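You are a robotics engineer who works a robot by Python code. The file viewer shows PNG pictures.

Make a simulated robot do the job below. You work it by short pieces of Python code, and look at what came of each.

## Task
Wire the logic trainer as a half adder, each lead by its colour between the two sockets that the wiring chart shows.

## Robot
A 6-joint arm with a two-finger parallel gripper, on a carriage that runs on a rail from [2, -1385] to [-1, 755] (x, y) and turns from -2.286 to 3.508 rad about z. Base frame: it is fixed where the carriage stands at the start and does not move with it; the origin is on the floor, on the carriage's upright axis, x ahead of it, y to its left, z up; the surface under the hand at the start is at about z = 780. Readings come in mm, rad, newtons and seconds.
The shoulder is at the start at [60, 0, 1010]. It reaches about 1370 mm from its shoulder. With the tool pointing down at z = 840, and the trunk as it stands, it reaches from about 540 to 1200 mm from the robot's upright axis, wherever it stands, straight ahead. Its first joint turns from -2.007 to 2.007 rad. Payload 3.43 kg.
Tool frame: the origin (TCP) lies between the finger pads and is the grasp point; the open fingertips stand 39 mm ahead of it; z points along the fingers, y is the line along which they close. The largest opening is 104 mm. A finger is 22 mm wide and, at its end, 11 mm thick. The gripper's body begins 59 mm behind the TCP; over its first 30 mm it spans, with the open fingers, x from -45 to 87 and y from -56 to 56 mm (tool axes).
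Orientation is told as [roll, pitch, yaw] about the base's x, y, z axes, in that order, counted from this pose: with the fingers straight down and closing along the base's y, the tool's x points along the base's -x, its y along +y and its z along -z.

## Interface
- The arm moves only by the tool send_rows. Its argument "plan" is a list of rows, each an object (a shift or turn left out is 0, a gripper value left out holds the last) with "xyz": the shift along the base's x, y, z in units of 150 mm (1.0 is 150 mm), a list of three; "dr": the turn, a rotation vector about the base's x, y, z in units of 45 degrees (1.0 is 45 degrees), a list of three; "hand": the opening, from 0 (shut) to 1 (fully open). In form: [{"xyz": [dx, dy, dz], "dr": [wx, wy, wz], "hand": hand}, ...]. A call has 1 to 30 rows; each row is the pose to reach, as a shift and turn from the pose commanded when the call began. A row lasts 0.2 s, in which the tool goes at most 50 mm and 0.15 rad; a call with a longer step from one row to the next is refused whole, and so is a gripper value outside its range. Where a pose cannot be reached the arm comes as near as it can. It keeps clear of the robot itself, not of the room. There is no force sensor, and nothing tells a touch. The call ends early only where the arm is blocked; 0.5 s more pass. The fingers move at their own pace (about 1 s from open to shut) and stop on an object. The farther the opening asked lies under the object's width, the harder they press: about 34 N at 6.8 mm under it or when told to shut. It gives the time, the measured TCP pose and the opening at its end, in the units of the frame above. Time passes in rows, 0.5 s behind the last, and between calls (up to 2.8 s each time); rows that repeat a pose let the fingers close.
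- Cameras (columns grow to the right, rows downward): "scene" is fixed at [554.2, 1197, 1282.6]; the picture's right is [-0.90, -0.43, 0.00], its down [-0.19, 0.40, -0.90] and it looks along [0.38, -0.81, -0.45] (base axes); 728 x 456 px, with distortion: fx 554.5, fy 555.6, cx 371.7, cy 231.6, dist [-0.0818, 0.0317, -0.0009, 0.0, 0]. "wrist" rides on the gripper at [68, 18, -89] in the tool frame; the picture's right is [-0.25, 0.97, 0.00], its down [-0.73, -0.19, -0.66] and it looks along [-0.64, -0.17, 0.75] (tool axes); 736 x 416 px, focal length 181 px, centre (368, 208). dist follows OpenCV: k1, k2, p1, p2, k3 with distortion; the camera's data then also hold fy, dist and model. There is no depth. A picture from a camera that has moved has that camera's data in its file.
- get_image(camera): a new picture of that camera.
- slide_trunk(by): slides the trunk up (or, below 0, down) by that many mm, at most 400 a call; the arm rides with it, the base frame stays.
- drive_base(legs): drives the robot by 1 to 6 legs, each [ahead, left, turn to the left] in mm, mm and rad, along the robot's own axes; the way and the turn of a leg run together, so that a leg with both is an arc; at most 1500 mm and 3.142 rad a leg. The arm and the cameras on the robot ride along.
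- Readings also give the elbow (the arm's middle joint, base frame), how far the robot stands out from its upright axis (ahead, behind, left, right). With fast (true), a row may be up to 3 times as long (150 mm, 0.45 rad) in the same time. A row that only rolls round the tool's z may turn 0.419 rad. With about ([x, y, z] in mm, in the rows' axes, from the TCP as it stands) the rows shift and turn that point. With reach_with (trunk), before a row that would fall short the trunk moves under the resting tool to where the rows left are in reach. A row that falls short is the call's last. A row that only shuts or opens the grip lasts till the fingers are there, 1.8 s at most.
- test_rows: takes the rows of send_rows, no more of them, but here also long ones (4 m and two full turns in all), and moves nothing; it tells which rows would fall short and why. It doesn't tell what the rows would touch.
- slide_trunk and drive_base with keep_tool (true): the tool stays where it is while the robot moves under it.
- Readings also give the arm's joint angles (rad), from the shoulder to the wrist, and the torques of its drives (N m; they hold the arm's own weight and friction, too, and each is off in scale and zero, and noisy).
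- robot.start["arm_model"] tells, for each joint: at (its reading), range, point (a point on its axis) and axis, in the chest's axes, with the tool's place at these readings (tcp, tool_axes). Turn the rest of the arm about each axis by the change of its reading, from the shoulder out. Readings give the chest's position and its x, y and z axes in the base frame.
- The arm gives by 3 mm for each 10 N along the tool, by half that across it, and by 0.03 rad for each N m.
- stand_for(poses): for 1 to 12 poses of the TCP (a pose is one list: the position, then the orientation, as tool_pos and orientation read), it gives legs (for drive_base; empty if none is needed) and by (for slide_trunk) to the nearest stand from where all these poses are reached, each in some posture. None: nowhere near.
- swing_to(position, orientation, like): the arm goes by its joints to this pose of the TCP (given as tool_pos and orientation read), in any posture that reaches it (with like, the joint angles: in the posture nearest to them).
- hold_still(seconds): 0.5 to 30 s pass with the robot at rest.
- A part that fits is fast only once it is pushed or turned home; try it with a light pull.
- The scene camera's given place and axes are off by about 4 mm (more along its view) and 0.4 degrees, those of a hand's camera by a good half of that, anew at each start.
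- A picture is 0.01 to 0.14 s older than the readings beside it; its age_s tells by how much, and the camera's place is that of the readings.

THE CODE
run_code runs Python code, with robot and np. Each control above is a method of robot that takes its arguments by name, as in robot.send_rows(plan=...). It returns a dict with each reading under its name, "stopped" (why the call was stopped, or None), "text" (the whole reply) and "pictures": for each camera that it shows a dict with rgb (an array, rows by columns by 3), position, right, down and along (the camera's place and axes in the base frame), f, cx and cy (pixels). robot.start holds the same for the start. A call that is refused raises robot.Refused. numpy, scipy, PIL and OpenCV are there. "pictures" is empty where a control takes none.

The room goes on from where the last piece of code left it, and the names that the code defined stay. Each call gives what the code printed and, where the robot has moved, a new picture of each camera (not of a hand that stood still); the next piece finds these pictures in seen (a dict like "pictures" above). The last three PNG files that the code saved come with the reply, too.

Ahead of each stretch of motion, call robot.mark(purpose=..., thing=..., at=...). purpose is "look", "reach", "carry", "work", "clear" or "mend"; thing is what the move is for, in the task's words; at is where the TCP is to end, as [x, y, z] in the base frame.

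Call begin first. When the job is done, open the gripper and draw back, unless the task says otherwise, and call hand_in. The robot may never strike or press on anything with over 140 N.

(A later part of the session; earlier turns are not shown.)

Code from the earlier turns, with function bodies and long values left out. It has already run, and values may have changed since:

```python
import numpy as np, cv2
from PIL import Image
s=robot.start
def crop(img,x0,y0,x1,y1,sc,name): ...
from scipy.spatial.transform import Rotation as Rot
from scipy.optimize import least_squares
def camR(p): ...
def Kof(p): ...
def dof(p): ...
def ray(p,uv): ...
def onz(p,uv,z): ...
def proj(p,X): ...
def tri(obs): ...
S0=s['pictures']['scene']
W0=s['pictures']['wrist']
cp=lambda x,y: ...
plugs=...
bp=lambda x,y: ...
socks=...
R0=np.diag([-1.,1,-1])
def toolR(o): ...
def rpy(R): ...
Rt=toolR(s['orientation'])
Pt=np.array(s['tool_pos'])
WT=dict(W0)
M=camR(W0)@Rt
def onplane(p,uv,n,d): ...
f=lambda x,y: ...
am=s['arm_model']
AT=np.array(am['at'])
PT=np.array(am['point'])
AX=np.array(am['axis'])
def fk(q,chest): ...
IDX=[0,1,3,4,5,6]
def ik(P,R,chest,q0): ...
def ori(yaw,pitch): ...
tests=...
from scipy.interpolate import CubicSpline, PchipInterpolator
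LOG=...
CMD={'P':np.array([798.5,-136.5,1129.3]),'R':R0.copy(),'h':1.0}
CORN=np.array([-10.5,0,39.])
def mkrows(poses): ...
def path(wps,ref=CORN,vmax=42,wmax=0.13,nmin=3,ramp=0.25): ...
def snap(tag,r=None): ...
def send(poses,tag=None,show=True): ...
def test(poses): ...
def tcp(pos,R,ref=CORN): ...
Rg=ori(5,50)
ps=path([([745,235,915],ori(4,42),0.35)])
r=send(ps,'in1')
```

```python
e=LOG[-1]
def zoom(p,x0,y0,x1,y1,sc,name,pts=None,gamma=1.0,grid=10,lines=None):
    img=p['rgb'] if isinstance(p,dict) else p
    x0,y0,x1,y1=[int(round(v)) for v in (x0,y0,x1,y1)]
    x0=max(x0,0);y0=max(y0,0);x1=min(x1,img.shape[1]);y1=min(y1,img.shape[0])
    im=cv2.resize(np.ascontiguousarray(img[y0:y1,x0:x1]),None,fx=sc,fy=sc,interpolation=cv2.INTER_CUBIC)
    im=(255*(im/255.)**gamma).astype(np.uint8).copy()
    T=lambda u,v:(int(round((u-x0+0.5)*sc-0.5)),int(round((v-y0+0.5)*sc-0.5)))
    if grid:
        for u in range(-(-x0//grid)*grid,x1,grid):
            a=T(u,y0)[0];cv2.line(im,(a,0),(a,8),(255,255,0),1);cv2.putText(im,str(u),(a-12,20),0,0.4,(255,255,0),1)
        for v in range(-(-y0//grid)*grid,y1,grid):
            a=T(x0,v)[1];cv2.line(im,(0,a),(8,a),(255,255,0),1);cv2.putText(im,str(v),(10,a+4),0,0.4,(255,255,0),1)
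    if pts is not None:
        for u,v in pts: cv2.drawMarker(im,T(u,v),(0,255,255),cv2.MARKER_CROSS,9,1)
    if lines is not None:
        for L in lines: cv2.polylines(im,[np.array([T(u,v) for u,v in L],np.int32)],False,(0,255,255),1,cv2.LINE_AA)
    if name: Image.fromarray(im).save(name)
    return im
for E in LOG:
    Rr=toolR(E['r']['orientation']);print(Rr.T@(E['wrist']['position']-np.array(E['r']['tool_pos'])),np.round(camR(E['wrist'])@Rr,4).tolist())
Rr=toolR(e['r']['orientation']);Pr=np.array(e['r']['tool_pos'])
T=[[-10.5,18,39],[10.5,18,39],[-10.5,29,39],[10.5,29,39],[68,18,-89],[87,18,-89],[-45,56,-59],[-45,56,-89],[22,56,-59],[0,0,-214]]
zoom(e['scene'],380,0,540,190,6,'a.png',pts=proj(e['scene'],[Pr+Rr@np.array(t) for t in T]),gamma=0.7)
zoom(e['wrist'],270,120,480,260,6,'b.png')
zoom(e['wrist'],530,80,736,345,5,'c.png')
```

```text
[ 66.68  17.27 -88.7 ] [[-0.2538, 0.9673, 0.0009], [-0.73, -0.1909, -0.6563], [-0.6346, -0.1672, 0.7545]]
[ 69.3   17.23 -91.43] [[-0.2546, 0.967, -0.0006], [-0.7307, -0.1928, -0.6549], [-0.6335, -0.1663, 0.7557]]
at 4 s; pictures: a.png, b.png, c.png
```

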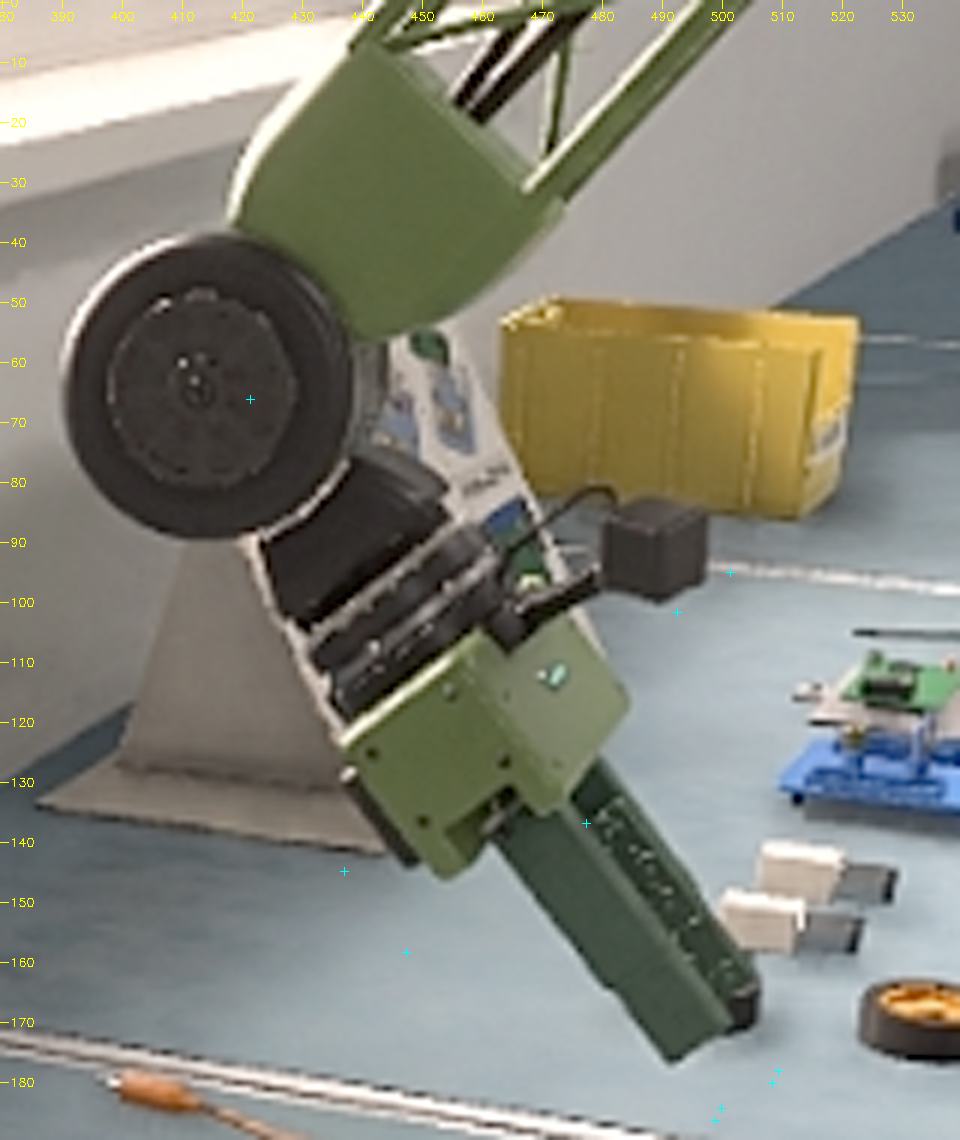

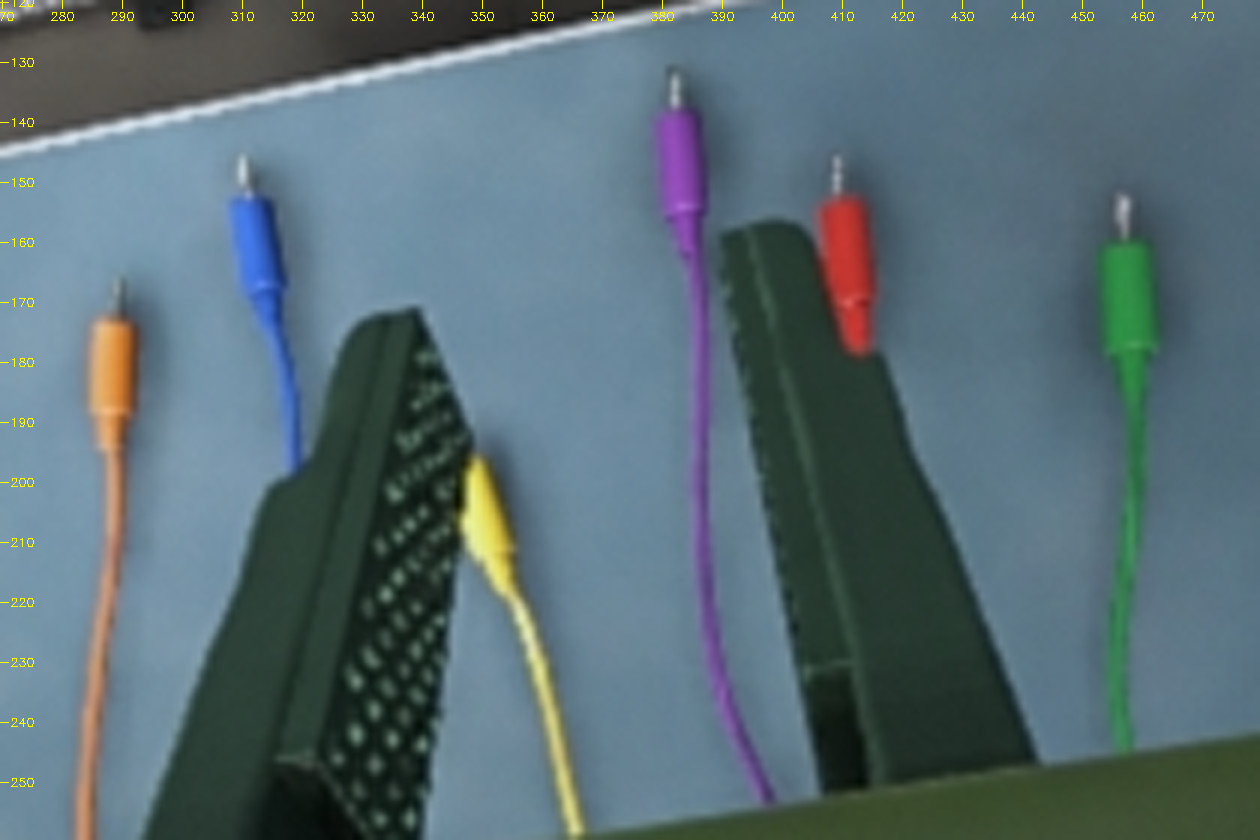

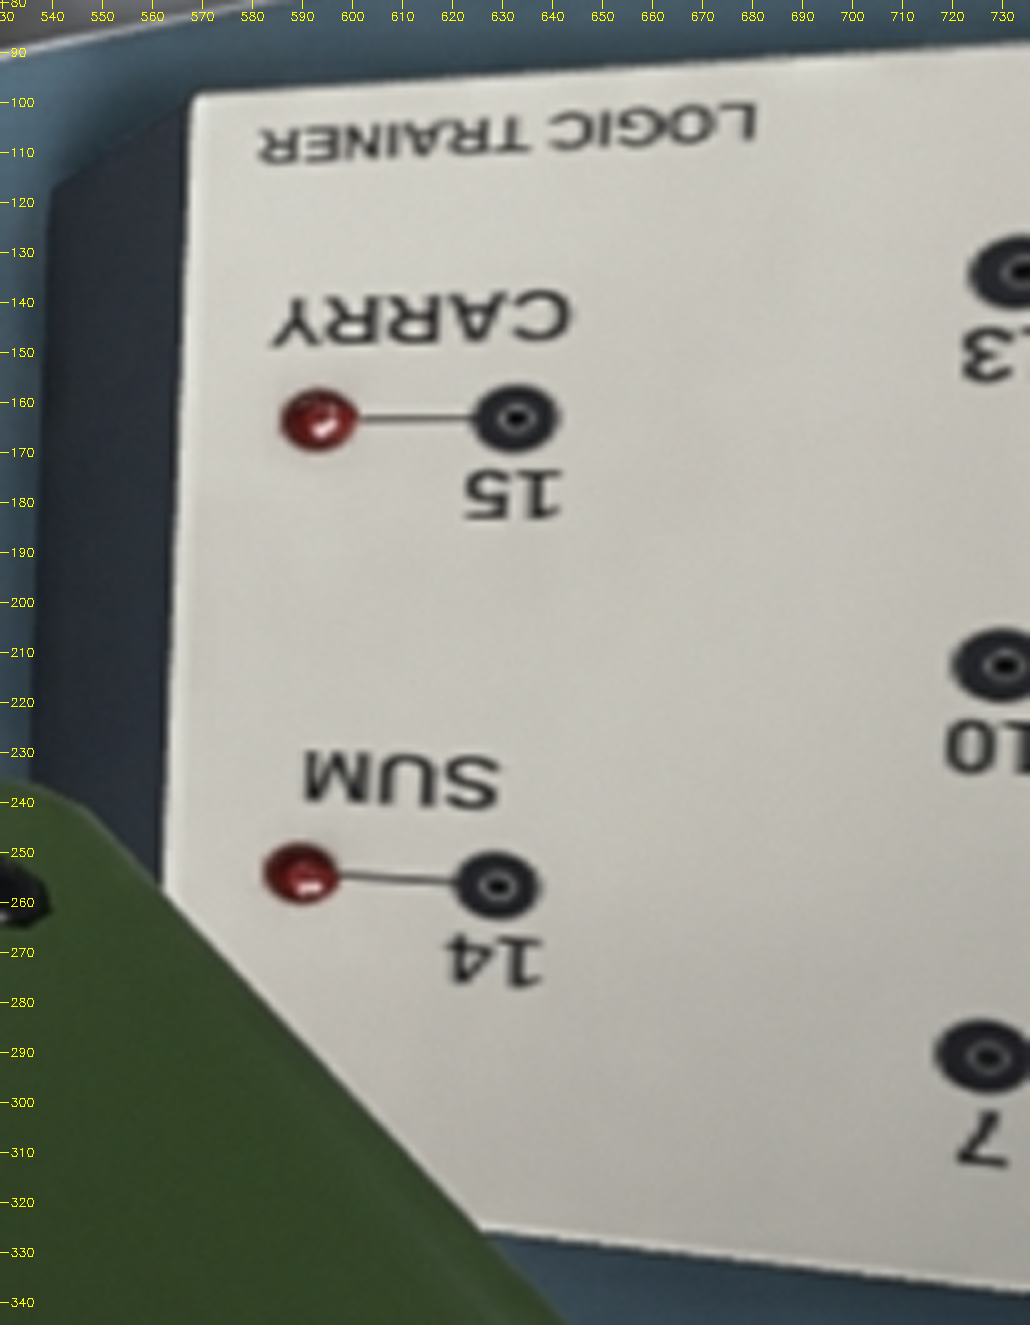

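```python
def ring(p,uv,rad,thr=None):
    """centre of a dark socket ring by ellipse fit to the sub-pixel outer edge"""
    g=p['rgb'].astype(float).mean(2);from scipy.ndimage import map_coordinates
    c=np.array(uv,float)
    for it in range(3):
        pts=[]
        for a in np.linspace(0,2*np.pi,48,endpoint=False):
            d=np.array([np.cos(a)*rad[0],np.sin(a)*rad[1]]);t=np.linspace(0.6,1.6,60)
            v=map_coordinates(g,[c[1]+t*d[1],c[0]+t*d[0]],order=3 if False else 1,mode='nearest')
            lo=v[:20].min();hi=np.percentile(v[30:],80)
            if hi-lo<20: continue
            i0=v[:20].argmin();m=(lo+hi)/2;k=np.where(v[i0:]>m)[0]
            if len(k)==0: continue
            k=k[0]+i0;tt=t[k-1]+(m-v[k-1])/(v[k]-v[k-1])*(t[1]-t[0]);pts.append(c+tt*d)
        pts=np.array(pts)
        def res(x):
            q=(pts-x[:2])@np.array([[x[2],x[4]],[x[4],x[3]]]);return (np.linalg.norm(q,axis=1)-1)*np.mean(rad)
        o=least_squares(res,[c[0],c[1],1/rad[0],1/rad[1],0],loss='cauchy',f_scale=0.15);c=o.x[:2]
    return c,np.median(np.abs(o.fun)),1/o.x[2:4]
SS={}
for k,q in socks.items():
    uv=bp(*q);d=np.linalg.norm(onz(S0,uv,825)-S0['position']);a=7.3*554/d
    c,er,ax=ring(S0,uv,(a,a*0.68));SS[k]=c;print(k,c,round(er,2),ax)
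W1=LOG[1]['wrist'];WS={}
for k,uv in {15:(632.5,163),14:(629,256.5)}.items():
    c,er,ax=ring(W1,uv,(8.5,6.8));WS[k]=c;print(k,c,er,ax,tri([(S0,SS[k]),(W1,c)]),onz(W1,c,825))
for nm,uv,sv in [('red front',(410,152.3),cp(1017,456)),('green front',(457,159.7),cp(917,526)),('purple front',(382.3,137.5),cp(1117,428)),('blue',(311.3,152.3),cp(1167,299)),('or',(289,172.3),cp(1122,246)),('corner',(568.3,98.3),bp(1256,222))]:
    print(nm,tri([(S0,sv),(W1,uv)]),onz(W1,uv,786))
print(tri([(S0,bp(720,55)),(W0,(420+1043/4-.5,342/4-.5))]))
print(e['scene']['position'],e['scene']['right'],e['scene']['age_s'])
```

```text
1 [257.43 348.35] 0.07 [5.87 3.8 ]
2 [280.56 359.67] 0.06 [6.02 4.01]
3 [331.42 384.62] 0.08 [6.42 4.27]
4 [359.19 398.14] 0.04 [6.68 4.67]
5 [291.59 312.77] 0.07 [5.35 3.11]
6 [311.36 321.43] 0.09 [5.37 3.14]
7 [343.98 285.31] 0.1 [4.81 2.68]
8 [335.77 331.68] 0.06 [5.61 3.37]
9 [357.67 341.11] 0.03 [5.76 3.63]
10 [387.11 301.38] 0.05 [5.1  2.96]
11 [384.68 352.63] 0.04 [5.97 3.65]
12 [409.1  362.98] 0.05 [6.1  3.88]
13 [434.49 318.8 ] 0.1 [5.29 3.15]
14 [387.62 268.66] 0.07 [4.52 2.32]
15 [443.25 287.19] 0.06 [4.87 2.69]
15 [632.56 163.31] 0.02885865717360966 [8.55 6.8 ] (array([758.89, 500.66, 830.57]), [array([2.56, 0.63]), array([2.18, 3.41])]) [754.66 505.09 825.  ]
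14 [628.82 256.71] 0.039017202242366864 [8.49 6.76] (array([857.14, 487.31, 829.94]), [array([2.65, 1.56]), array([3.83, 4.71])]) [853.67 489.51 825.  ]
red front (array([696.22, 281.36, 792.07]), [array([ 2.09, -0.3 ]), array([1.01, 2.44])]) [690.65 280.94 786.  ]
green front (array([717.47, 344.28, 789.9 ]), [array([ 2.23, -0.04]), array([0.99, 2.54])]) [712.85 344.69 786.  ]
purple front (array([667.  , 244.11, 792.7 ]), [array([ 1.87, -0.52]), array([1.03, 2.26])]) [660.67 242.69 786.  ]
blue (array([669.46, 130.36, 796.43]), [array([ 1.27, -0.52]), array([1.03, 1.55])]) [662.61 124.01 786.  ]
or (array([695.46,  89.17, 798.04]), [array([ 1.32, -0.5 ]), array([1.14, 1.57])]) [689.05  79.89 786.  ]
corner (array([677.78, 452.53, 830.02]), [array([ 2.2 , -0.13]), array([0.88, 2.94])]) [656.1  489.11 786.  ]
(array([923.49, 416.28, 826.82]), [array([2.38, 1.78]), array([0.29, 2.96])])
[ 554.2 1197.  1282.6] [-0.9  -0.43  0.  ] 0.028
at 4 s; pictures: none, as the robot has not moved
```

```python
ims=[]
for i in range(3):
    b=robot.get_image(camera='wrist');print({k:v for k,v in b.items() if k in('t','tool_pos','orientation','opening','joint angles')},b['pictures']['wrist']['position'],np.round(b['pictures']['wrist']['along'],4).tolist());ims.append(b['pictures']['wrist']['rgb'].astype(float))
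print(b['text'])
print(np.std(ims[0]-ims[1]),np.std(ims[0]-ims[2]))
a=[robot.get_image(camera='scene')['pictures']['scene']['rgb'].astype(float) for i in range(2)];print(np.std(a[0]-a[1]))
for E in LOG:
    p,R,_=fk(E['r']['joint angles'],np.array(E['r']['chest position']));print('fk',p,'read',E['r']['tool_pos'],'cam',E['wrist']['position']-toolR(E['r']['orientation'])@np.array([68,18,-89]),'cmd',E['cmd'][0], rpy(R)*1000)
zoom(W0,230,40,420,170,6,'a.png');zoom(W1,60,190,260,310,6,'b.png');zoom(S0,470,130,580,190,10,'c.png')
```

```text
{} [ 771.7  255.2 1064.4] [-0.021, -0.1704, -0.9852]
{} [ 771.7  255.2 1064.4] [-0.021, -0.1704, -0.9852]
{} [ 771.7  255.2 1064.4] [-0.021, -0.1704, -0.9852]
taken
1.1665199745874024 1.8683798099483395
1.0810879221147875
fk [ 799.46 -136.64 1129.52] read [797.7, -136.1, 1128.9] cam [ 799.02 -136.83 1128.6 ] cmd [ 797.7 -136.1 1128.9] [0.07 0.39 0.  ]
fk [764.49 236.86 953.06] read [763.5, 237.1, 950.1] cam [764.21 236.38 952.78] cmd [763.25 236.28 951.01] [ -2.05 732.24  68.3 ]
at 4 s; pictures: a.png, b.png, c.png
```

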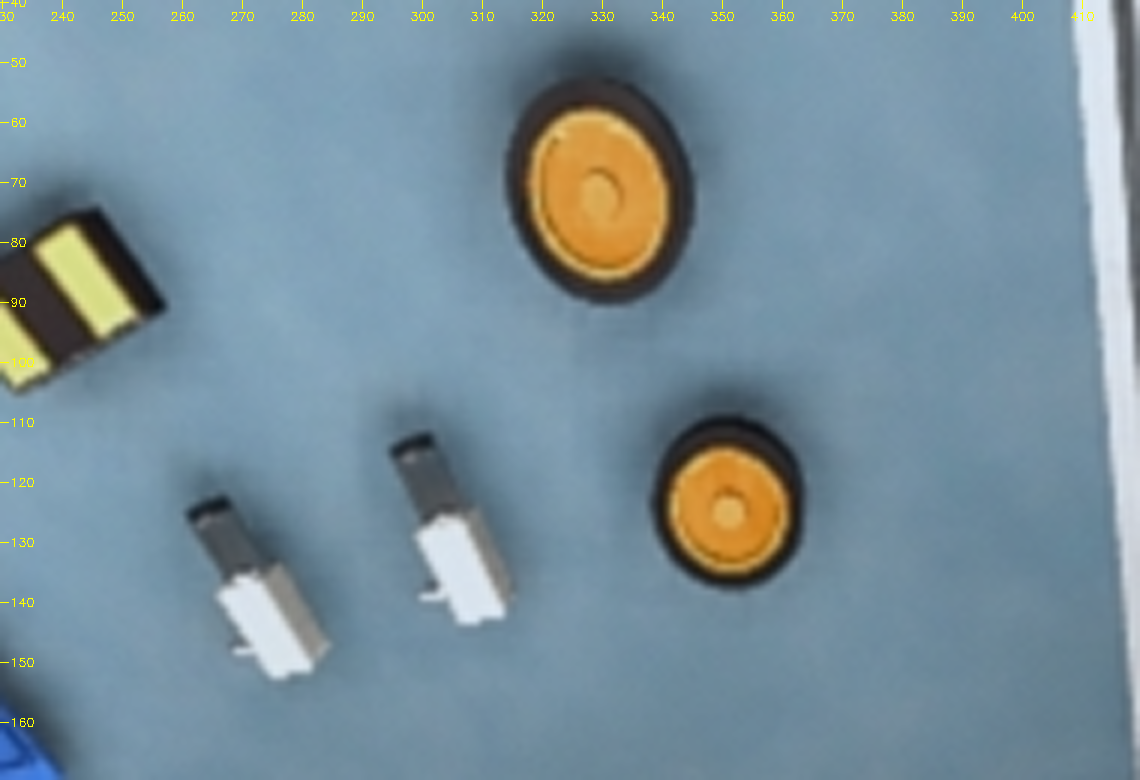

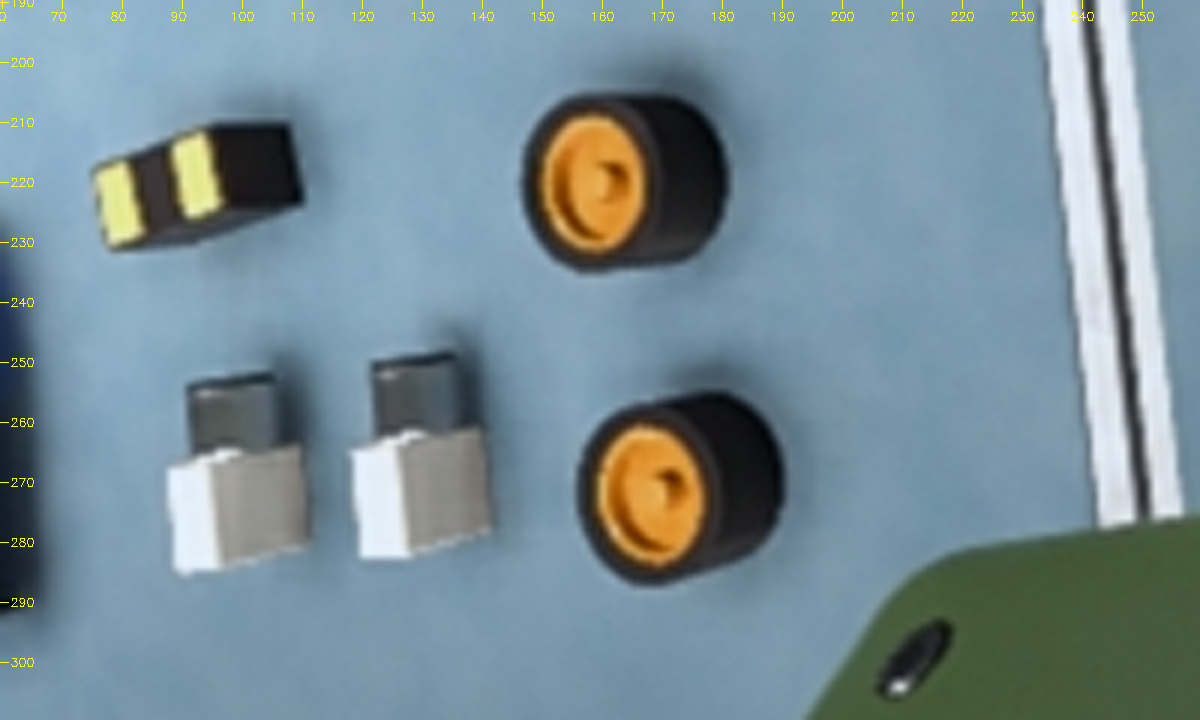

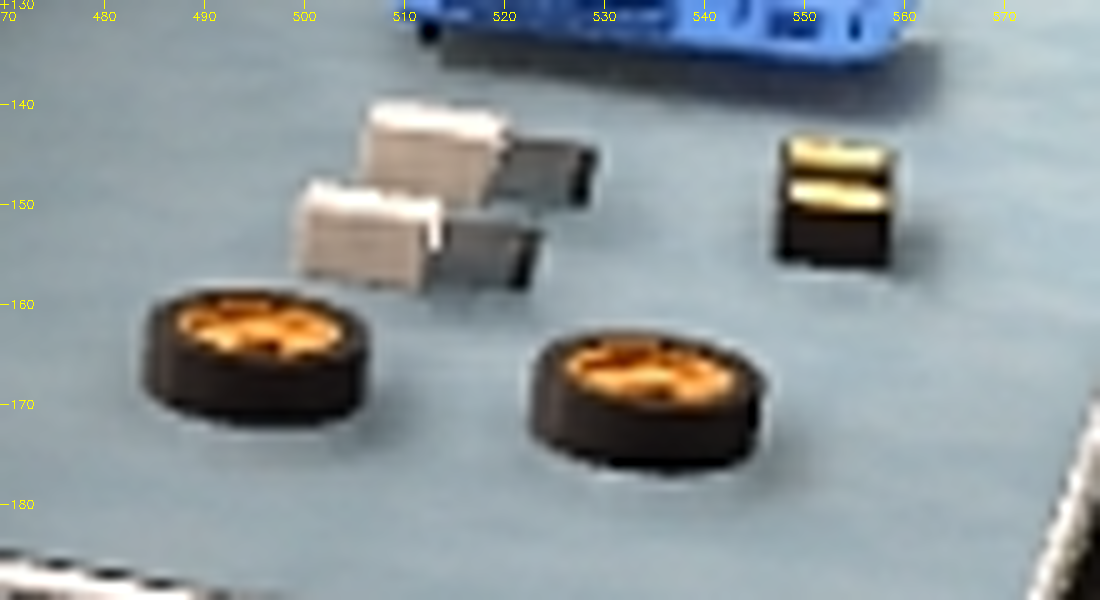

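```python
CT=np.array([68.,18,-89])
_al=np.array([-0.634,-0.1668,0.755]);_al/=np.linalg.norm(_al);_ri=np.array([-0.2544,0.9671,0]);_ri-=_al*(_ri@_al);_ri/=np.linalg.norm(_ri)
MC=np.array([_ri,np.cross(_al,_ri),_al])   # camera axes in the tool frame (nominal)
def toolpose(E):
    R=camR(E['wrist']).T@MC;return np.array(E['wrist']['position'])-R@CT,R
CAL=dict(sr=np.zeros(3),st=np.zeros(3),wr=np.zeros(3),wt=np.zeros(3))
def mkcam(base,pos,M):
    d=dict(base);d['position']=pos;d['right'],d['down'],d['along']=M;return d
def scam(E,c=None):
    c=c or CAL;p=E['scene'];return mkcam(p,p['position']+c['st'],camR(p)@Rot.from_rotvec(c['sr']).as_matrix().T)
def tcam(c=None):
    c=c or CAL;return mkcam(W0,CT+c['wt'],MC@Rot.from_rotvec(c['wr']).as_matrix().T)
def wcam(E,c=None):
    P,R=toolpose(E);t=tcam(c);return mkcam(E['wrist'],P+R@t['position'],camR(t)@R.T)
OBS=[] # name, frame, cam, uv, sigma
def ob(n,f,c,uv,sg=0.4): OBS.append((n,f,c,np.array(uv,float),sg))
for n,a,b,c in [('wh1',(329.5,71.7),(158.5,220),(534.6,166.6)),('wh2',(351.2,124.4),(168,272),(495.6,162.4)),('ys',(243.7,86.3),(92,218.7),(553.3,149))]:
    ob(n,0,'w',a);ob(n,1,'w',b);ob(n,0,'s',c)
for n,a,c in [('Pbf',(493.75,150.25),(419,181)),('Pyf',(529.75,165.75),(167,237)),('Ppf',(547.5,137),(311,286)),('Prf',(556,145.75),(215,297)),('Pgf',(569.5,151.25),(125,327)),('Pyn',(545.75,13.25),(913,313))]:
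    ob(n,0,'w',a,0.6);ob(n,0,'s',cp(*c),0.5)
for n,a,c in [('Pon',(288.5,180.5),(1093,241)),('Pbn',(312.3,160.3),(1136,296)),('Ppn',(383.2,146),(1084,422)),('Prn',(410.6,160.7),(983,450)),('Pgn',(457.5,168.6),(881,518)),('Pyn',(350.5,203.5),None)]:
    ob(n,1,'w',a,0.5)
    if c: ob(n,0,'s',cp(*c),0.5)
for k in SS: ob('S%d'%k,0,'s',SS[k],0.15)
for k in WS: ob('S%d'%k,1,'w',WS[k],0.15)
ob('S10',1,'w',(730.3,212.5),0.3);ob('S7',1,'w',(727,290.8),0.3);ob('S13',1,'w',(734,134),0.5)
ob('Bfr',1,'w',(568.3,98.3),0.6);ob('Bfr',0,'s',bp(1256,222),0.6);ob('Bbr',0,'s',bp(720,55),0.6);ob('Bbr',0,'w',(420+1043/4-.5,342/4-.5),0.6)
FOBS=[(0,1,-1,(302.7,172.5)),(0,-1,-1,(313.5,191.5)),(0,1,1,(433.7,139.8)),(0,-1,1,(433.7,167)),(1,1,-1,(339.3,170.7)),(1,-1,-1,(348.7,192)),(1,1,1,(389.5,158.5))]
PTS={}
def fproj(cam,X):
    c=(np.atleast_2d(X)-cam['position'])@np.array([cam['right'],cam['down'],cam['along']]).T;n=c[:,:2]/c[:,2:]
    if 'dist' in cam:
        k1,k2,p1,p2,k3=cam['dist'];r2=(n**2).sum(1,keepdims=True);x,y=n[:,:1],n[:,1:]
        n=n*(1+k1*r2+k2*r2**2+k3*r2**3)+np.c_[2*p1*x*y+p2*(r2+2*x*x),p1*(r2+2*y*y)+2*p2*x*y]
    return n*[cam['f'],cam.get('fy',cam['f'])]+[cam['cx'],cam['cy']]
def BA(verbose=True,fs=0.05):
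    names=sorted({o[0] for o in OBS});frames=sorted({o[1] for o in OBS if o[2]=='w'})
    for n in names:
        if n not in PTS:
            oo=[((scam if o[2]=='s' else wcam)(LOG[o[1]]),o[3]) for o in OBS if o[0]==n]
            PTS[n]=tri(oo)[0] if len(oo)>1 else onz(*oo[0],825)
    x0=np.r_[CAL['sr'],CAL['st'],CAL['wr'],CAL['wt'],CAL.get('zp',786),CAL.get('zs',825),10.5,39,0,np.zeros(6*len(frames)),np.concatenate([PTS[n] for n in names])]
    TP={f:toolpose(LOG[f]) for f in frames};nf=17+6*len(frames)
    def un(x): return dict(sr=x[0:3],st=x[3:6],wr=x[6:9],wt=x[9:12],zp=x[12],zs=x[13],fw=x[14],fz=x[15],fy=x[16])
    def res(x,rep=False):
        c=un(x);X={n:x[nf+3*i:nf+3*i+3] for i,n in enumerate(names)};sc=scam(LOG[0],c);tc=tcam(c);Mt=np.array([tc['right'],tc['down'],tc['along']]);wc={}
        out=[c['sr']/0.007,c['st']/5,c['wr']/0.004,c['wt']/2.5,[(c['zp']-786)/3,(c['fw']-10.7)/0.5,(c['fz']-39)/0.4,c['fy']/0.5]]
        for i,f in enumerate(frames):
            d=x[17+6*i:23+6*i];P,R=TP[f];R=Rot.from_rotvec(d[:3]).as_matrix()@R;wc[f]=mkcam(W0,P+d[3:]+R@tc['position'],Mt@R.T);out+=[d[:3]/(fs*0.003),d[3:]/fs]
        for n,f,cm,uv,sg in OBS:
            r=fproj(sc if cm=='s' else wc[f],X[n])[0]-uv;out.append(r/sg)
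            if rep and np.linalg.norm(r)>2*sg: print('  res',n,f,cm,r)
        for f,sx,sy,uv in FOBS:
            r=fproj(tc,[sx*c['fw'],sy*(min(LOG[f]['r']['opening'],104)/2+c['fy']),c['fz']])[0]-uv;out.append(r/0.5)
            if rep: print('  fin',f,sx,sy,r)
        for n in names:
            if n[0]=='P': out.append([(X[n][2]-c['zp'])/0.2])
            if n[0]=='S': out.append([(X[n][2]-c['zs'])/0.03])
        if rep: return [x[17+6*i:23+6*i] for i in range(len(frames))]
        return np.concatenate(out)
    o=least_squares(res,x0,loss='soft_l1',f_scale=1.5,x_scale='jac')
    CAL.update(un(o.x))
    for i,n in enumerate(names): PTS[n]=o.x[nf+3*i:nf+3*i+3].copy()
    sd=np.sqrt(np.diag(np.linalg.pinv(o.jac.T@o.jac)))
    print('cost',o.cost,len(o.fun)-len(x0));print({k:np.round(v*(1000 if k in('sr','wr') else 1),2) for k,v in CAL.items()});print('sd',sd[:17]*np.r_[[1000]*3,[1]*3,[1000]*3,[1]*8])
    if verbose:
        fr=res(o.x,True)
        if fs>0.1:
            for f,d in zip(frames,fr): print(' frame',f,d[:3]*1000,d[3:])
BA()
for n,v in PTS.items(): print(n,v)
```

```text
cost 90.8160387344061 58
{'sr': array([ 0.42,  3.38, -9.84]), 'st': array([2.59, 4.4 , 0.75]), 'wr': array([-3.11, -2.62,  2.89]), 'wt': array([ 4.33,  1.41, -5.22]), 'zp': np.float64(788.43), 'zs': np.float64(832.41), 'fw': np.float64(10.72), 'fz': np.float64(38.89), 'fy': np.float64(1.8)}
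sd [1.88 1.97 2.29 2.69 4.21 2.77 1.68 2.52 2.04 0.85 0.34 0.98 1.7  1.66 0.35 0.4  0.42]
  res Pyf 0 w [0.29 1.41]
  res Pyn 1 w [-0.71  0.97]
  fin 0 1 -1 [-0.67  1.84]
  fin 0 -1 -1 [0.   2.68]
  fin 0 1 1 [-0.11  1.53]
  fin 0 -1 1 [ 0.59 -0.36]
  fin 1 1 -1 [ 0.97 -5.96]
  fin 1 -1 -1 [ 0.19 -5.89]
  fin 1 1 1 [-1.29 -5.78]
Bbr [919.09 420.68 830.1 ]
Bfr [673.89 458.94 830.95]
Pbf [990.96 139.99 788.43]
Pbn [675.32 124.14 788.45]
Pgf [1041.94  324.89  788.4 ]
Pgn [726.54 346.91 788.44]
Pon [702.06  76.43 788.45]
Ppf [989.37 258.88 788.4 ]
Ppn [673.89 244.23 788.46]
Prf [1019.77  287.04  788.44]
Prn [703.93 282.46 788.46]
Pyf [1065.25  242.03  788.42]
Pyn [756.89 179.03 788.4 ]
S1 [926.43 748.12 832.41]
S10 [818.45 577.68 832.41]
S11 [774.97 686.14 832.41]
S12 [739.43 691.85 832.41]
S13 [741.52 589.92 832.41]
S14 [855.3  490.46 832.41]
S15 [756.48 506.16 832.41]
S2 [887.22 754.21 832.41]
S3 [808.14 766.87 832.41]
S4 [768.7  773.21 832.41]
S5 [929.07 661.38 832.41]
S6 [893.36 667.37 832.41]
S7 [895.54 565.43 832.41]
S8 [851.97 673.6  832.41]
S9 [816.45 679.44 832.41]
wh1 [ 737.62 -193.64  800.73]
wh2 [ 836.96 -183.91  800.59]
ys [ 715.56 -363.05  802.14]
at 4 s; pictures: none, as the robot has not moved
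```

```python
F1=FOBS[4:];FOBS=FOBS[:4]
BA()
for n,v in PTS.items(): print(n,v)
tc=tcam()
for f,sx,sy,uv in F1[:2]: print(onplane(tc,uv,[0,1,0],-17.85))
print('pad base L',onplane(tc,(322.5,245.7),[0,1,0],-17.85), onplane(tc,(403.3,231.3),[0,1,0],17.85))
for uv in [(302.7,172.5),(313.5,191.5),f_ if False else (268.9,238.9),(288.1,257.2)]: print(onplane(tc,uv,[0,1,0],-52))
print(onplane(tc,(389.5,158.5),[1,0,0],10.5),onplane(tc,(339.3,170.7),[1,0,0],10.5),onplane(tc,(433.7,139.8),[1,0,0],10.5),onplane(tc,(302.7,172.5),[1,0,0],10.5))
P,R=toolpose(LOG[1])
T=[[-10.5,18,39],[10.5,18,39],[10.5,-18,39],[10.5,18,30],[-10.5,18,30],[68,18,-89],[-22,56,-59],[22,56,-59],[22,-56,-59],[0,40,-214]]
zoom(LOG[1]['scene'],400,40,540,190,7,'a.png',pts=proj(scam(LOG[1]),[P+R@np.array(t) for t in T]),gamma=0.6)
zoom(W1,290,145,450,280,7,'b.png',gamma=0.6)
```

```text
cost 25.521469798823272 52
{'sr': array([ 0.96,  2.93, -6.57]), 'st': array([-0.15,  3.63, -1.29]), 'wr': array([-1.15, -1.81, -0.06]), 'wt': array([ 1.91,  0.73, -3.94]), 'zp': np.float64(785.54), 'zs': np.float64(829.78), 'fw': np.float64(10.47), 'fz': np.float64(38.73), 'fy': np.float64(0.4)}
sd [1.85 1.96 1.98 2.42 4.05 2.7  1.55 2.43 1.79 0.67 0.35 0.9  1.47 1.47 0.31 0.45 0.39]
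  res Pyf 0 w [0.31 1.34]
  res Pyn 1 w [-0.78  1.05]
  fin 0 1 -1 [-0.09 -0.25]
  fin 0 -1 -1 [0.42 0.71]
  fin 0 1 1 [-0.48 -0.03]
  fin 0 -1 1 [ 0.18 -1.89]
Bbr [919.68 420.27 827.19]
Bfr [673.85 458.33 828.26]
Pbf [992.52 139.69 785.53]
Pbn [676.42 123.16 785.55]
Pgf [1042.97  324.78  785.51]
Pgn [726.93 346.37 785.55]
Pon [703.36  75.52 785.55]
Ppf [990.52 258.65 785.51]
Ppn [674.56 243.38 785.56]
Prf [1020.86  286.88  785.54]
Prn [704.51 281.76 785.56]
Pyf [1066.52  241.99  785.52]
Pyn [758.01 178.28 785.5 ]
S1 [925.79 748.31 829.78]
S10 [818.16 577.55 829.78]
S11 [774.32 685.88 829.78]
S12 [738.72 691.5  829.78]
S13 [741.12 589.59 829.79]
S14 [855.31 490.34 829.78]
S15 [756.37 505.8  829.78]
S2 [886.5  754.29 829.78]
S3 [807.28 766.74 829.78]
S4 [767.77 772.97 829.78]
S5 [928.68 661.54 829.78]
S6 [892.91 667.43 829.78]
S7 [895.34 565.49 829.79]
S8 [851.44 673.55 829.78]
S9 [815.86 679.29 829.78]
wh1 [ 739.94 -195.53  797.25]
wh2 [ 839.57 -185.43  797.06]
ys [ 718.3  -366.43  798.19]
[ 11.75 -17.85  23.46]
[ -9.   -17.85  24.95]
pad base L [ 11.03 -17.85 -42.68] [-285.02   17.85  211.93]
[ 10.58 -52.    37.99]
[ -9.25 -52.    38.04]
[  9.69 -52.   -30.58]
[ -9.11 -52.   -29.84]
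[10.5  18.97 26.08] [ 10.5  -18.63  25.95] [10.5  52.61 38.42] [ 10.5  -52.09  38.16]
at 4 s; pictures: a.png, b.png
```

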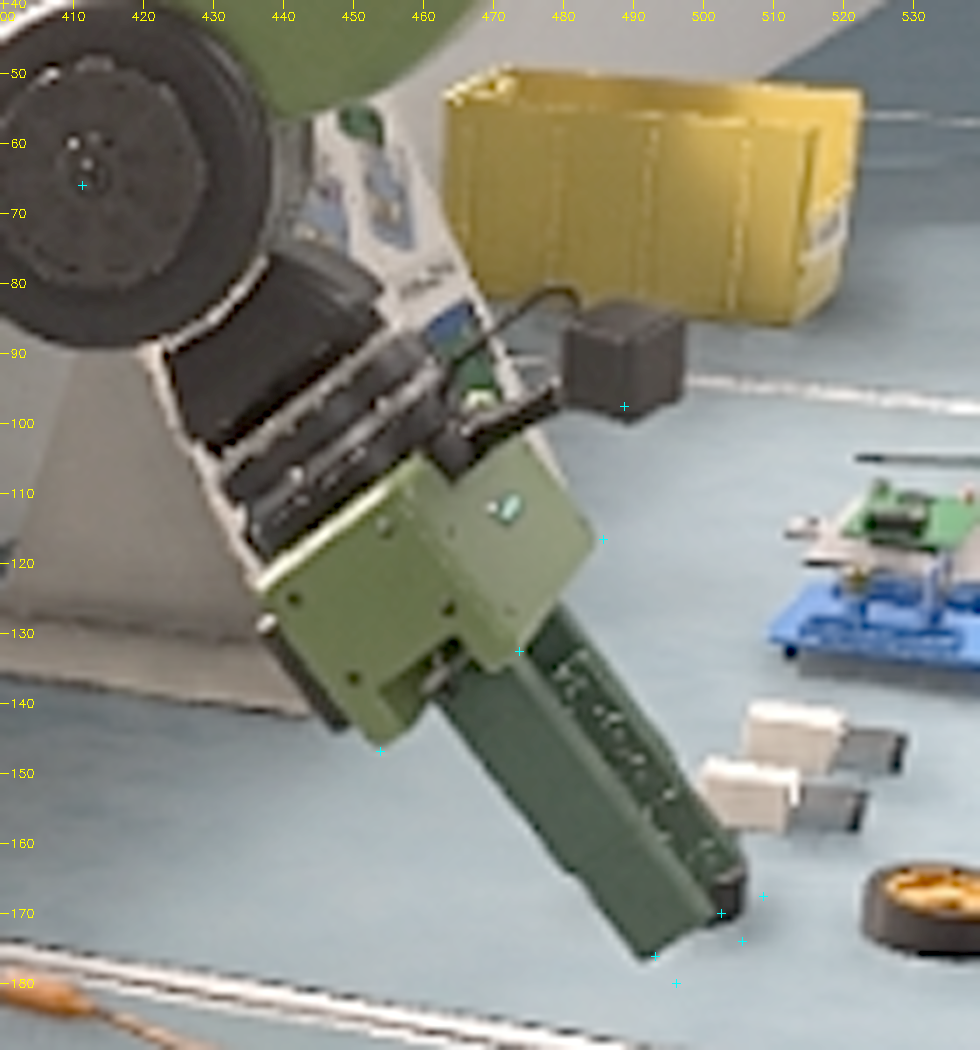

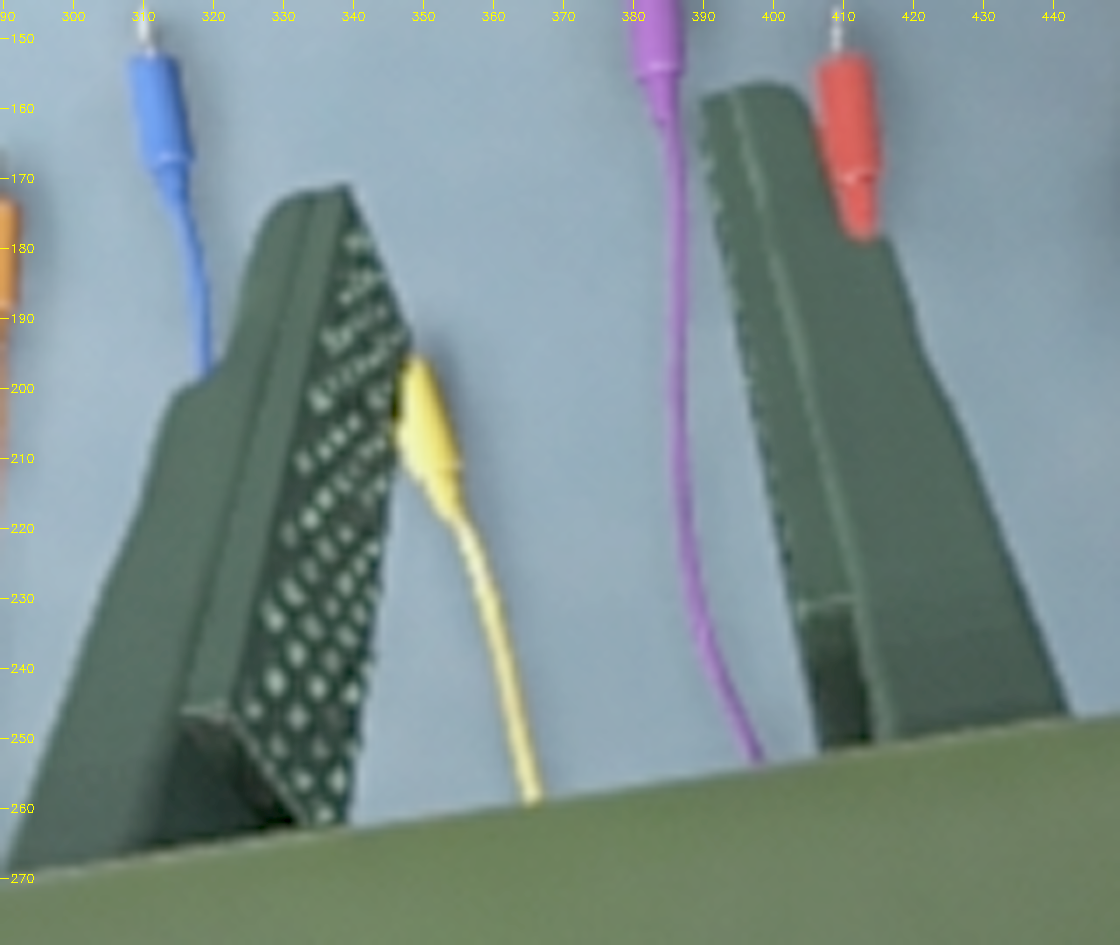

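```python
def fz(o): return 39-(104-o)/2*np.tan(np.radians(20))
CORN=np.array([-10.5,0,fz(10)])
W=wcam(LOG[1])
a=onz(W,(409.9,152.3),785.6);b=onz(W,(411.4,169.6),785.6);t=onz(W,(409.2,145.3),785.6)
print(a,b,t,np.linalg.norm(a-b),np.degrees(np.arctan2(*(b-a)[[1,0]])))
Sc=scam(LOG[0]);a2=onz(Sc,cp(1055,464),785.6);b2=onz(Sc,cp(950,445),785.6);print(a2,b2)
_path=path
def path(wps,ref=None,**k): return _path(wps,ref=CORN if ref is None else ref,**k)
def tcp(pos,R,ref=None): return [float(v) for v in np.round(np.array(pos)-R@(CORN if ref is None else ref),1)]
def sethand(ps,h,i0=0): return [(P,R,h if i>=i0 else hh) for i,(P,R,hh) in enumerate(ps)]
Rg=ori(2,50)
ps=sethand(path([([713,282,812],Rg,CMD['h'])],vmax=35),0.245)
print(len(ps))
robot.mark(purpose='reach',thing='red lead, first plug',at=tcp([709.5,282,781.3],Rg))
r=send(ps,'hovR1')
E=LOG[-1];print(toolpose(E)[0]-CMD['P'],1000*Rot.from_matrix(toolpose(E)[1]@CMD['R'].T).as_rotvec())
zoom(E['wrist'],300,110,440,230,8,'a.png');zoom(E['scene'],440,200,560,290,9,'b.png',gamma=0.8)
```

```text
[690.99 282.38 785.6 ] [717.54 281.3  785.6 ] [680.2  282.68 785.6 ] 26.573193822424578 -2.3217603320124023
[678.85 280.23 785.6 ] [717.66 282.3  785.6 ]
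6
hovR1 t 5.5 pos [722.8, 281.6, 834.1] err [-0.22 -0.75 -0.02] rerr mrad [ 5.29 -3.47 -0.03] open 25.1 q [-0.335, 0.995, 0.0, 1.621, 0.234, 1.377, 0.148] tq [-1.28, -76.41, -3.27, -7.42, 0.54, 1.3, 0.42] chest [0.8, -0.0, 1011.1]
[ 0.17 -1.07 -0.62] [ 4.19 -5.32  1.64]
at 5 s; pictures: scene, wrist, a.png, b.png
```

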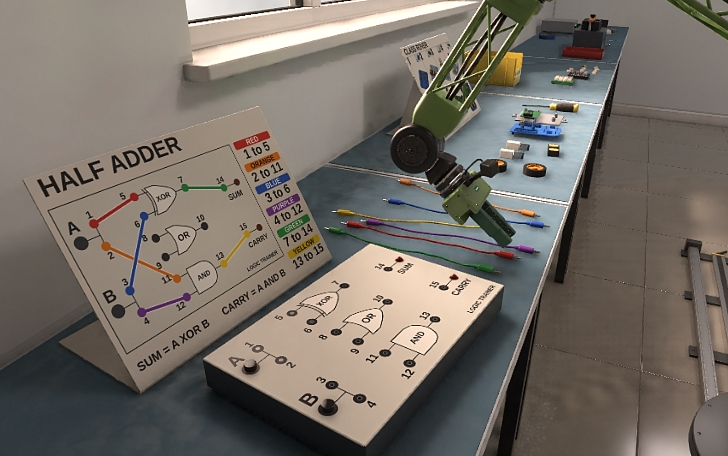

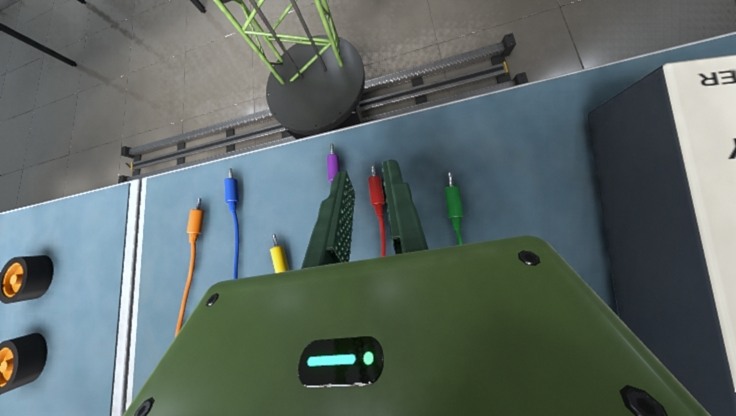

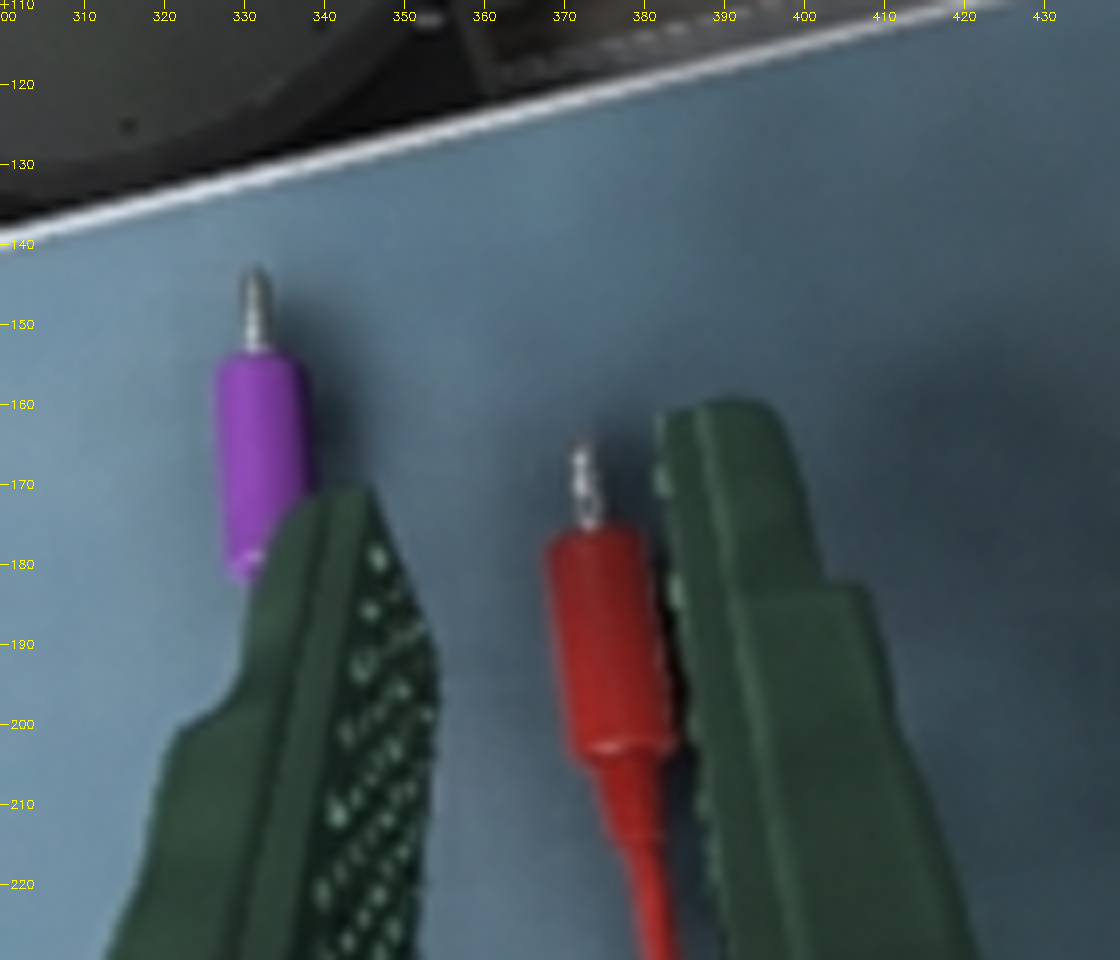

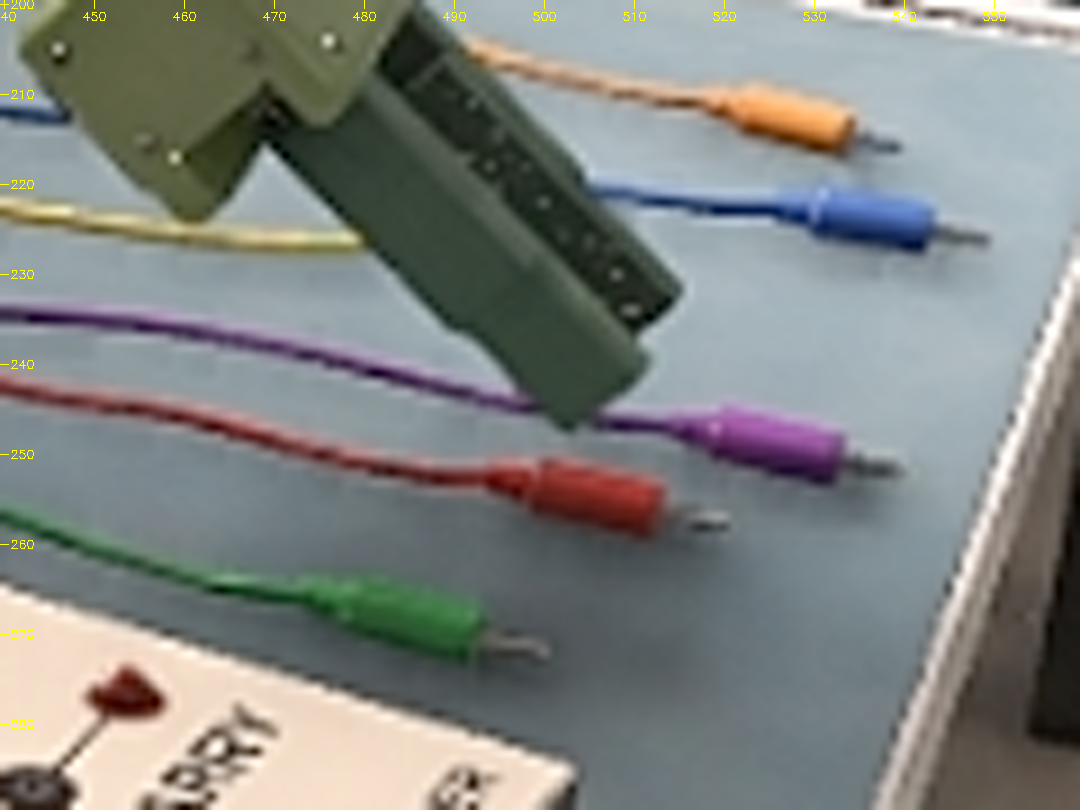

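```python
from scipy.ndimage import map_coordinates
PL=dict(rb=6.0,Lb=26.0,Lp=12.0)
def unit(v): v=np.array(v,float);return v/np.linalg.norm(v)
def dirv(yaw,el=0): return np.array([np.cos(el)*np.cos(yaw),np.cos(el)*np.sin(yaw),np.sin(el)])
def plugsil(cam,F,p,pl=None,pin=True,rear=True):
    """silhouette sample points (pixels) and outward normals of a plug: F centre of the body's front face, p pin direction"""
    pl=pl or PL;rb,Lb,Lp=pl['rb'],pl['Lb'],pl['Lp'];o=cam['position']
    v=o-F;vp=v-p*(v@p);D=np.linalg.norm(vp);e1=vp/D;e2=np.cross(p,e1)
    X=[];N=[];K=[]
    def sides(r,ss,k):
        ca=r/D;sa=np.sqrt(1-ca*ca)
        for sg in(1,-1):
            n=ca*e1+sg*sa*e2
            for t in ss: X.append(F+p*t+r*n);N.append(n);K.append(k)
    sides(rb,np.linspace(-Lb+2.5,-2.5,9),0)
    if pin: sides(2.0,np.linspace(3.5,Lp-2.5,3),3)
    for t,sg,k,angs in((0,1,1,(35,45,55)),(-Lb,-1,2,(50,58))):
        if k==2 and not rear: continue
        facing=((o-(F+p*t))@p)*sg>0
        for a in angs:
            for s2 in(1,-1):
                n=np.cos(np.radians(a))*e1*(-1 if facing else 1)+s2*np.sin(np.radians(a))*e2
                X.append(F+p*t+rb*n);N.append(p*sg);K.append(k)
    X=np.array(X);N=np.array(N);K=np.array(K);uv=fproj(cam,X);ax=unit(fproj(cam,F+p)[0]-fproj(cam,F)[0]);pe=np.array([-ax[1],ax[0]])
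    n2=fproj(cam,X+N*0.5)-uv
    n2=np.array([(pe if k in(0,3) else ax)*np.sign(n@(pe if k in(0,3) else ax)) for n,k in zip(n2,K)])
    return uv,n2,K
def edges(img,uv,n,w=2.0):
    t=np.arange(-w,w+.01,0.1);P=uv[:,None,:]+t[None,:,None]*n[:,None,:]
    def smp(Q): return np.stack([map_coordinates(img[...,c],[Q[...,1],Q[...,0]],order=1,mode='nearest') for c in range(3)],-1)
    g=np.linalg.norm(smp(P+0.7*n[:,None,:])-smp(P-0.7*n[:,None,:]),axis=-1)
    gw=g*np.exp(-0.5*(t/w)**2)[None];i=gw.argmax(1);out=[]
    for a in range(len(uv)):
        m=np.abs(t-t[i[a]])<=0.9;ww=np.maximum(g[a,m]-0.6*g[a,i[a]],0);out.append((ww@t[m])/(ww.sum()+1e-9))
    return np.array(out),g[np.arange(len(uv)),i]
def outline(cam,F,p,pl=None):
    pl=pl or PL;e1=unit(np.cross(p,[0.3,0.2,1]));e2=np.cross(p,e1);a=np.linspace(0,2*np.pi,40);L=[]
    for (t0,r0,t1,r1) in((0,pl['rb'],-pl['Lb'],pl['rb']),(0,2,pl['Lp'],2)):
        Q=np.r_[F+p*t0+r0*(np.outer(np.cos(a),e1)+np.outer(np.sin(a),e2)),F+p*t1+r1*(np.outer(np.cos(a),e1)+np.outer(np.sin(a),e2))]
        h=cv2.convexHull(fproj(cam,Q).astype(np.float32))[:,0];L.append(np.r_[h,h[:1]])
    return L
def fitplug(views,par2fp,x0,prior=None,iters=4,pin=False,w0=2.0):
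    x=np.array(x0,float)
    for it in range(iters):
        tg=[]
        for cam in views:
            F,p,pl=par2fp(x);uv,n,K=plugsil(cam,F,p,pl,pin=pin);d,g=edges(cam['rgb'].astype(float),uv,n,w0 if it<2 else 1.3)
            wt=np.minimum(g/40,1)*(cam['mask'](uv,K) if 'mask' in cam else 1);tg.append((uv+n*d[:,None],n,wt))
        def res(x):
            F,p,pl=par2fp(x);out=[]
            for cam,(q,n,wt) in zip(views,tg): out.append(((plugsil(cam,F,p,pl,pin=pin)[0]-q)*n).sum(1)*wt/0.3)
            if prior: out.append(prior(x))
            return np.concatenate(out)
        o=least_squares(res,x,loss='cauchy',f_scale=1.5);x=o.x
    return x,np.sqrt(np.mean(o.fun**2))*0.3
def showplug(cam,F,p,name=None,half=26,sc=10,gamma=0.8,pl=None,pts=None):
    c=fproj(cam,F-p*5)[0];return zoom(cam,c[0]-half,c[1]-half,c[0]+half,c[1]+half,sc,name,lines=outline(cam,F,p,pl),gamma=gamma,pts=pts)
def tile(ims,name,ncol=3):
    h=max(i.shape[0] for i in ims);w=max(i.shape[1] for i in ims);nr=-(-len(ims)//ncol);o=np.zeros((h*nr,w*min(ncol,len(ims)),3),np.uint8)
    for k,i in enumerate(ims): o[(k//ncol)*h:(k//ncol)*h+i.shape[0],(k%ncol)*w:(k%ncol)*w+i.shape[1]]=i
    Image.fromarray(o).save(name)
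ims=[];CENT={}
for nm,f,uvf,uvr in [('Prn',2,(373.3,175.5),(377,203)),('Pgn',2,(452,186),(456.5,216)),('Pbn',2,(230,178),(231.5,201)),('Pon',2,(196,211),(194,234)),('Pgn',1,(457,159.7),(457.7,177.5)),('Pbn',1,(311.3,152.3),(313.5,168)),('Pon',1,(289,172.3),(288,188.5)),('Ppn',1,(382.3,137.5),(384,154.5)),('Prn',1,(409.9,152.3),(411.4,169.6))]:
    W=wcam(LOG[f]);a=onz(W,uvf,785.8);b=onz(W,uvr,785.8);y0=np.arctan2(*(a-b)[[1,0]])
    pf=lambda x:(np.array([x[0],x[1],785.8]),dirv(x[2]),dict(rb=x[3],Lb=x[4],Lp=12))
    x,er=fitplug([W],pf,[a[0],a[1],y0,6,26]);F,p,pl=pf(x);C=F-p*x[4]/2;CENT[nm,f]=fproj(W,C)[0]
    print(nm,f,x[:2],np.degrees(x[2]).round(1),x[3:],round(er,2),C);ims.append(showplug(W,F,p,pl=pl,half=24,sc=9))
tile(ims,'a.png')
zoom(LOG[2]['wrist'],0,240,70,400,6,'b.png');zoom(LOG[2]['wrist'],570,40,736,200,6,'c.png')
```

```text
Prn 2 [694.56 282.33] 179.1 [ 5.95 25.01] 0.25 [707.06 282.14 785.8 ]
Pgn 2 [715.32 346.64] 175.6 [ 5.73 26.09] 0.09 [728.33 345.63 785.8 ]
Pbn 2 [666.3 124.6] -177.6 [ 5.76 25.19] 0.14 [678.89 125.13 785.8 ]
Pon 2 [692.87  79.63] 170.7 [ 5.87 25.29] 0.24 [705.35  77.58 785.8 ]
Pgn 1 [715.16 346.39] 177.4 [ 5.18 25.19] 0.08 [727.74 345.82 785.8 ]
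Pbn 1 [664.71 123.42] -177.5 [ 6.05 23.53] 0.13 [676.46 123.93 785.8 ]
Pon 1 [691.18  76.64] 170.5 [ 4.88 25.79] 0.1 [703.91  74.52 785.8 ]
Ppn 1 [663.48 242.73] 177.7 [ 4.42 23.81] 0.12 [675.37 242.25 785.8 ]
Prn 1 [693.25 281.25] 181.1 [ 5.64 24.44] 0.24 [705.47 281.48 785.8 ]
at 5 s; pictures: a.png, b.png, c.png
```

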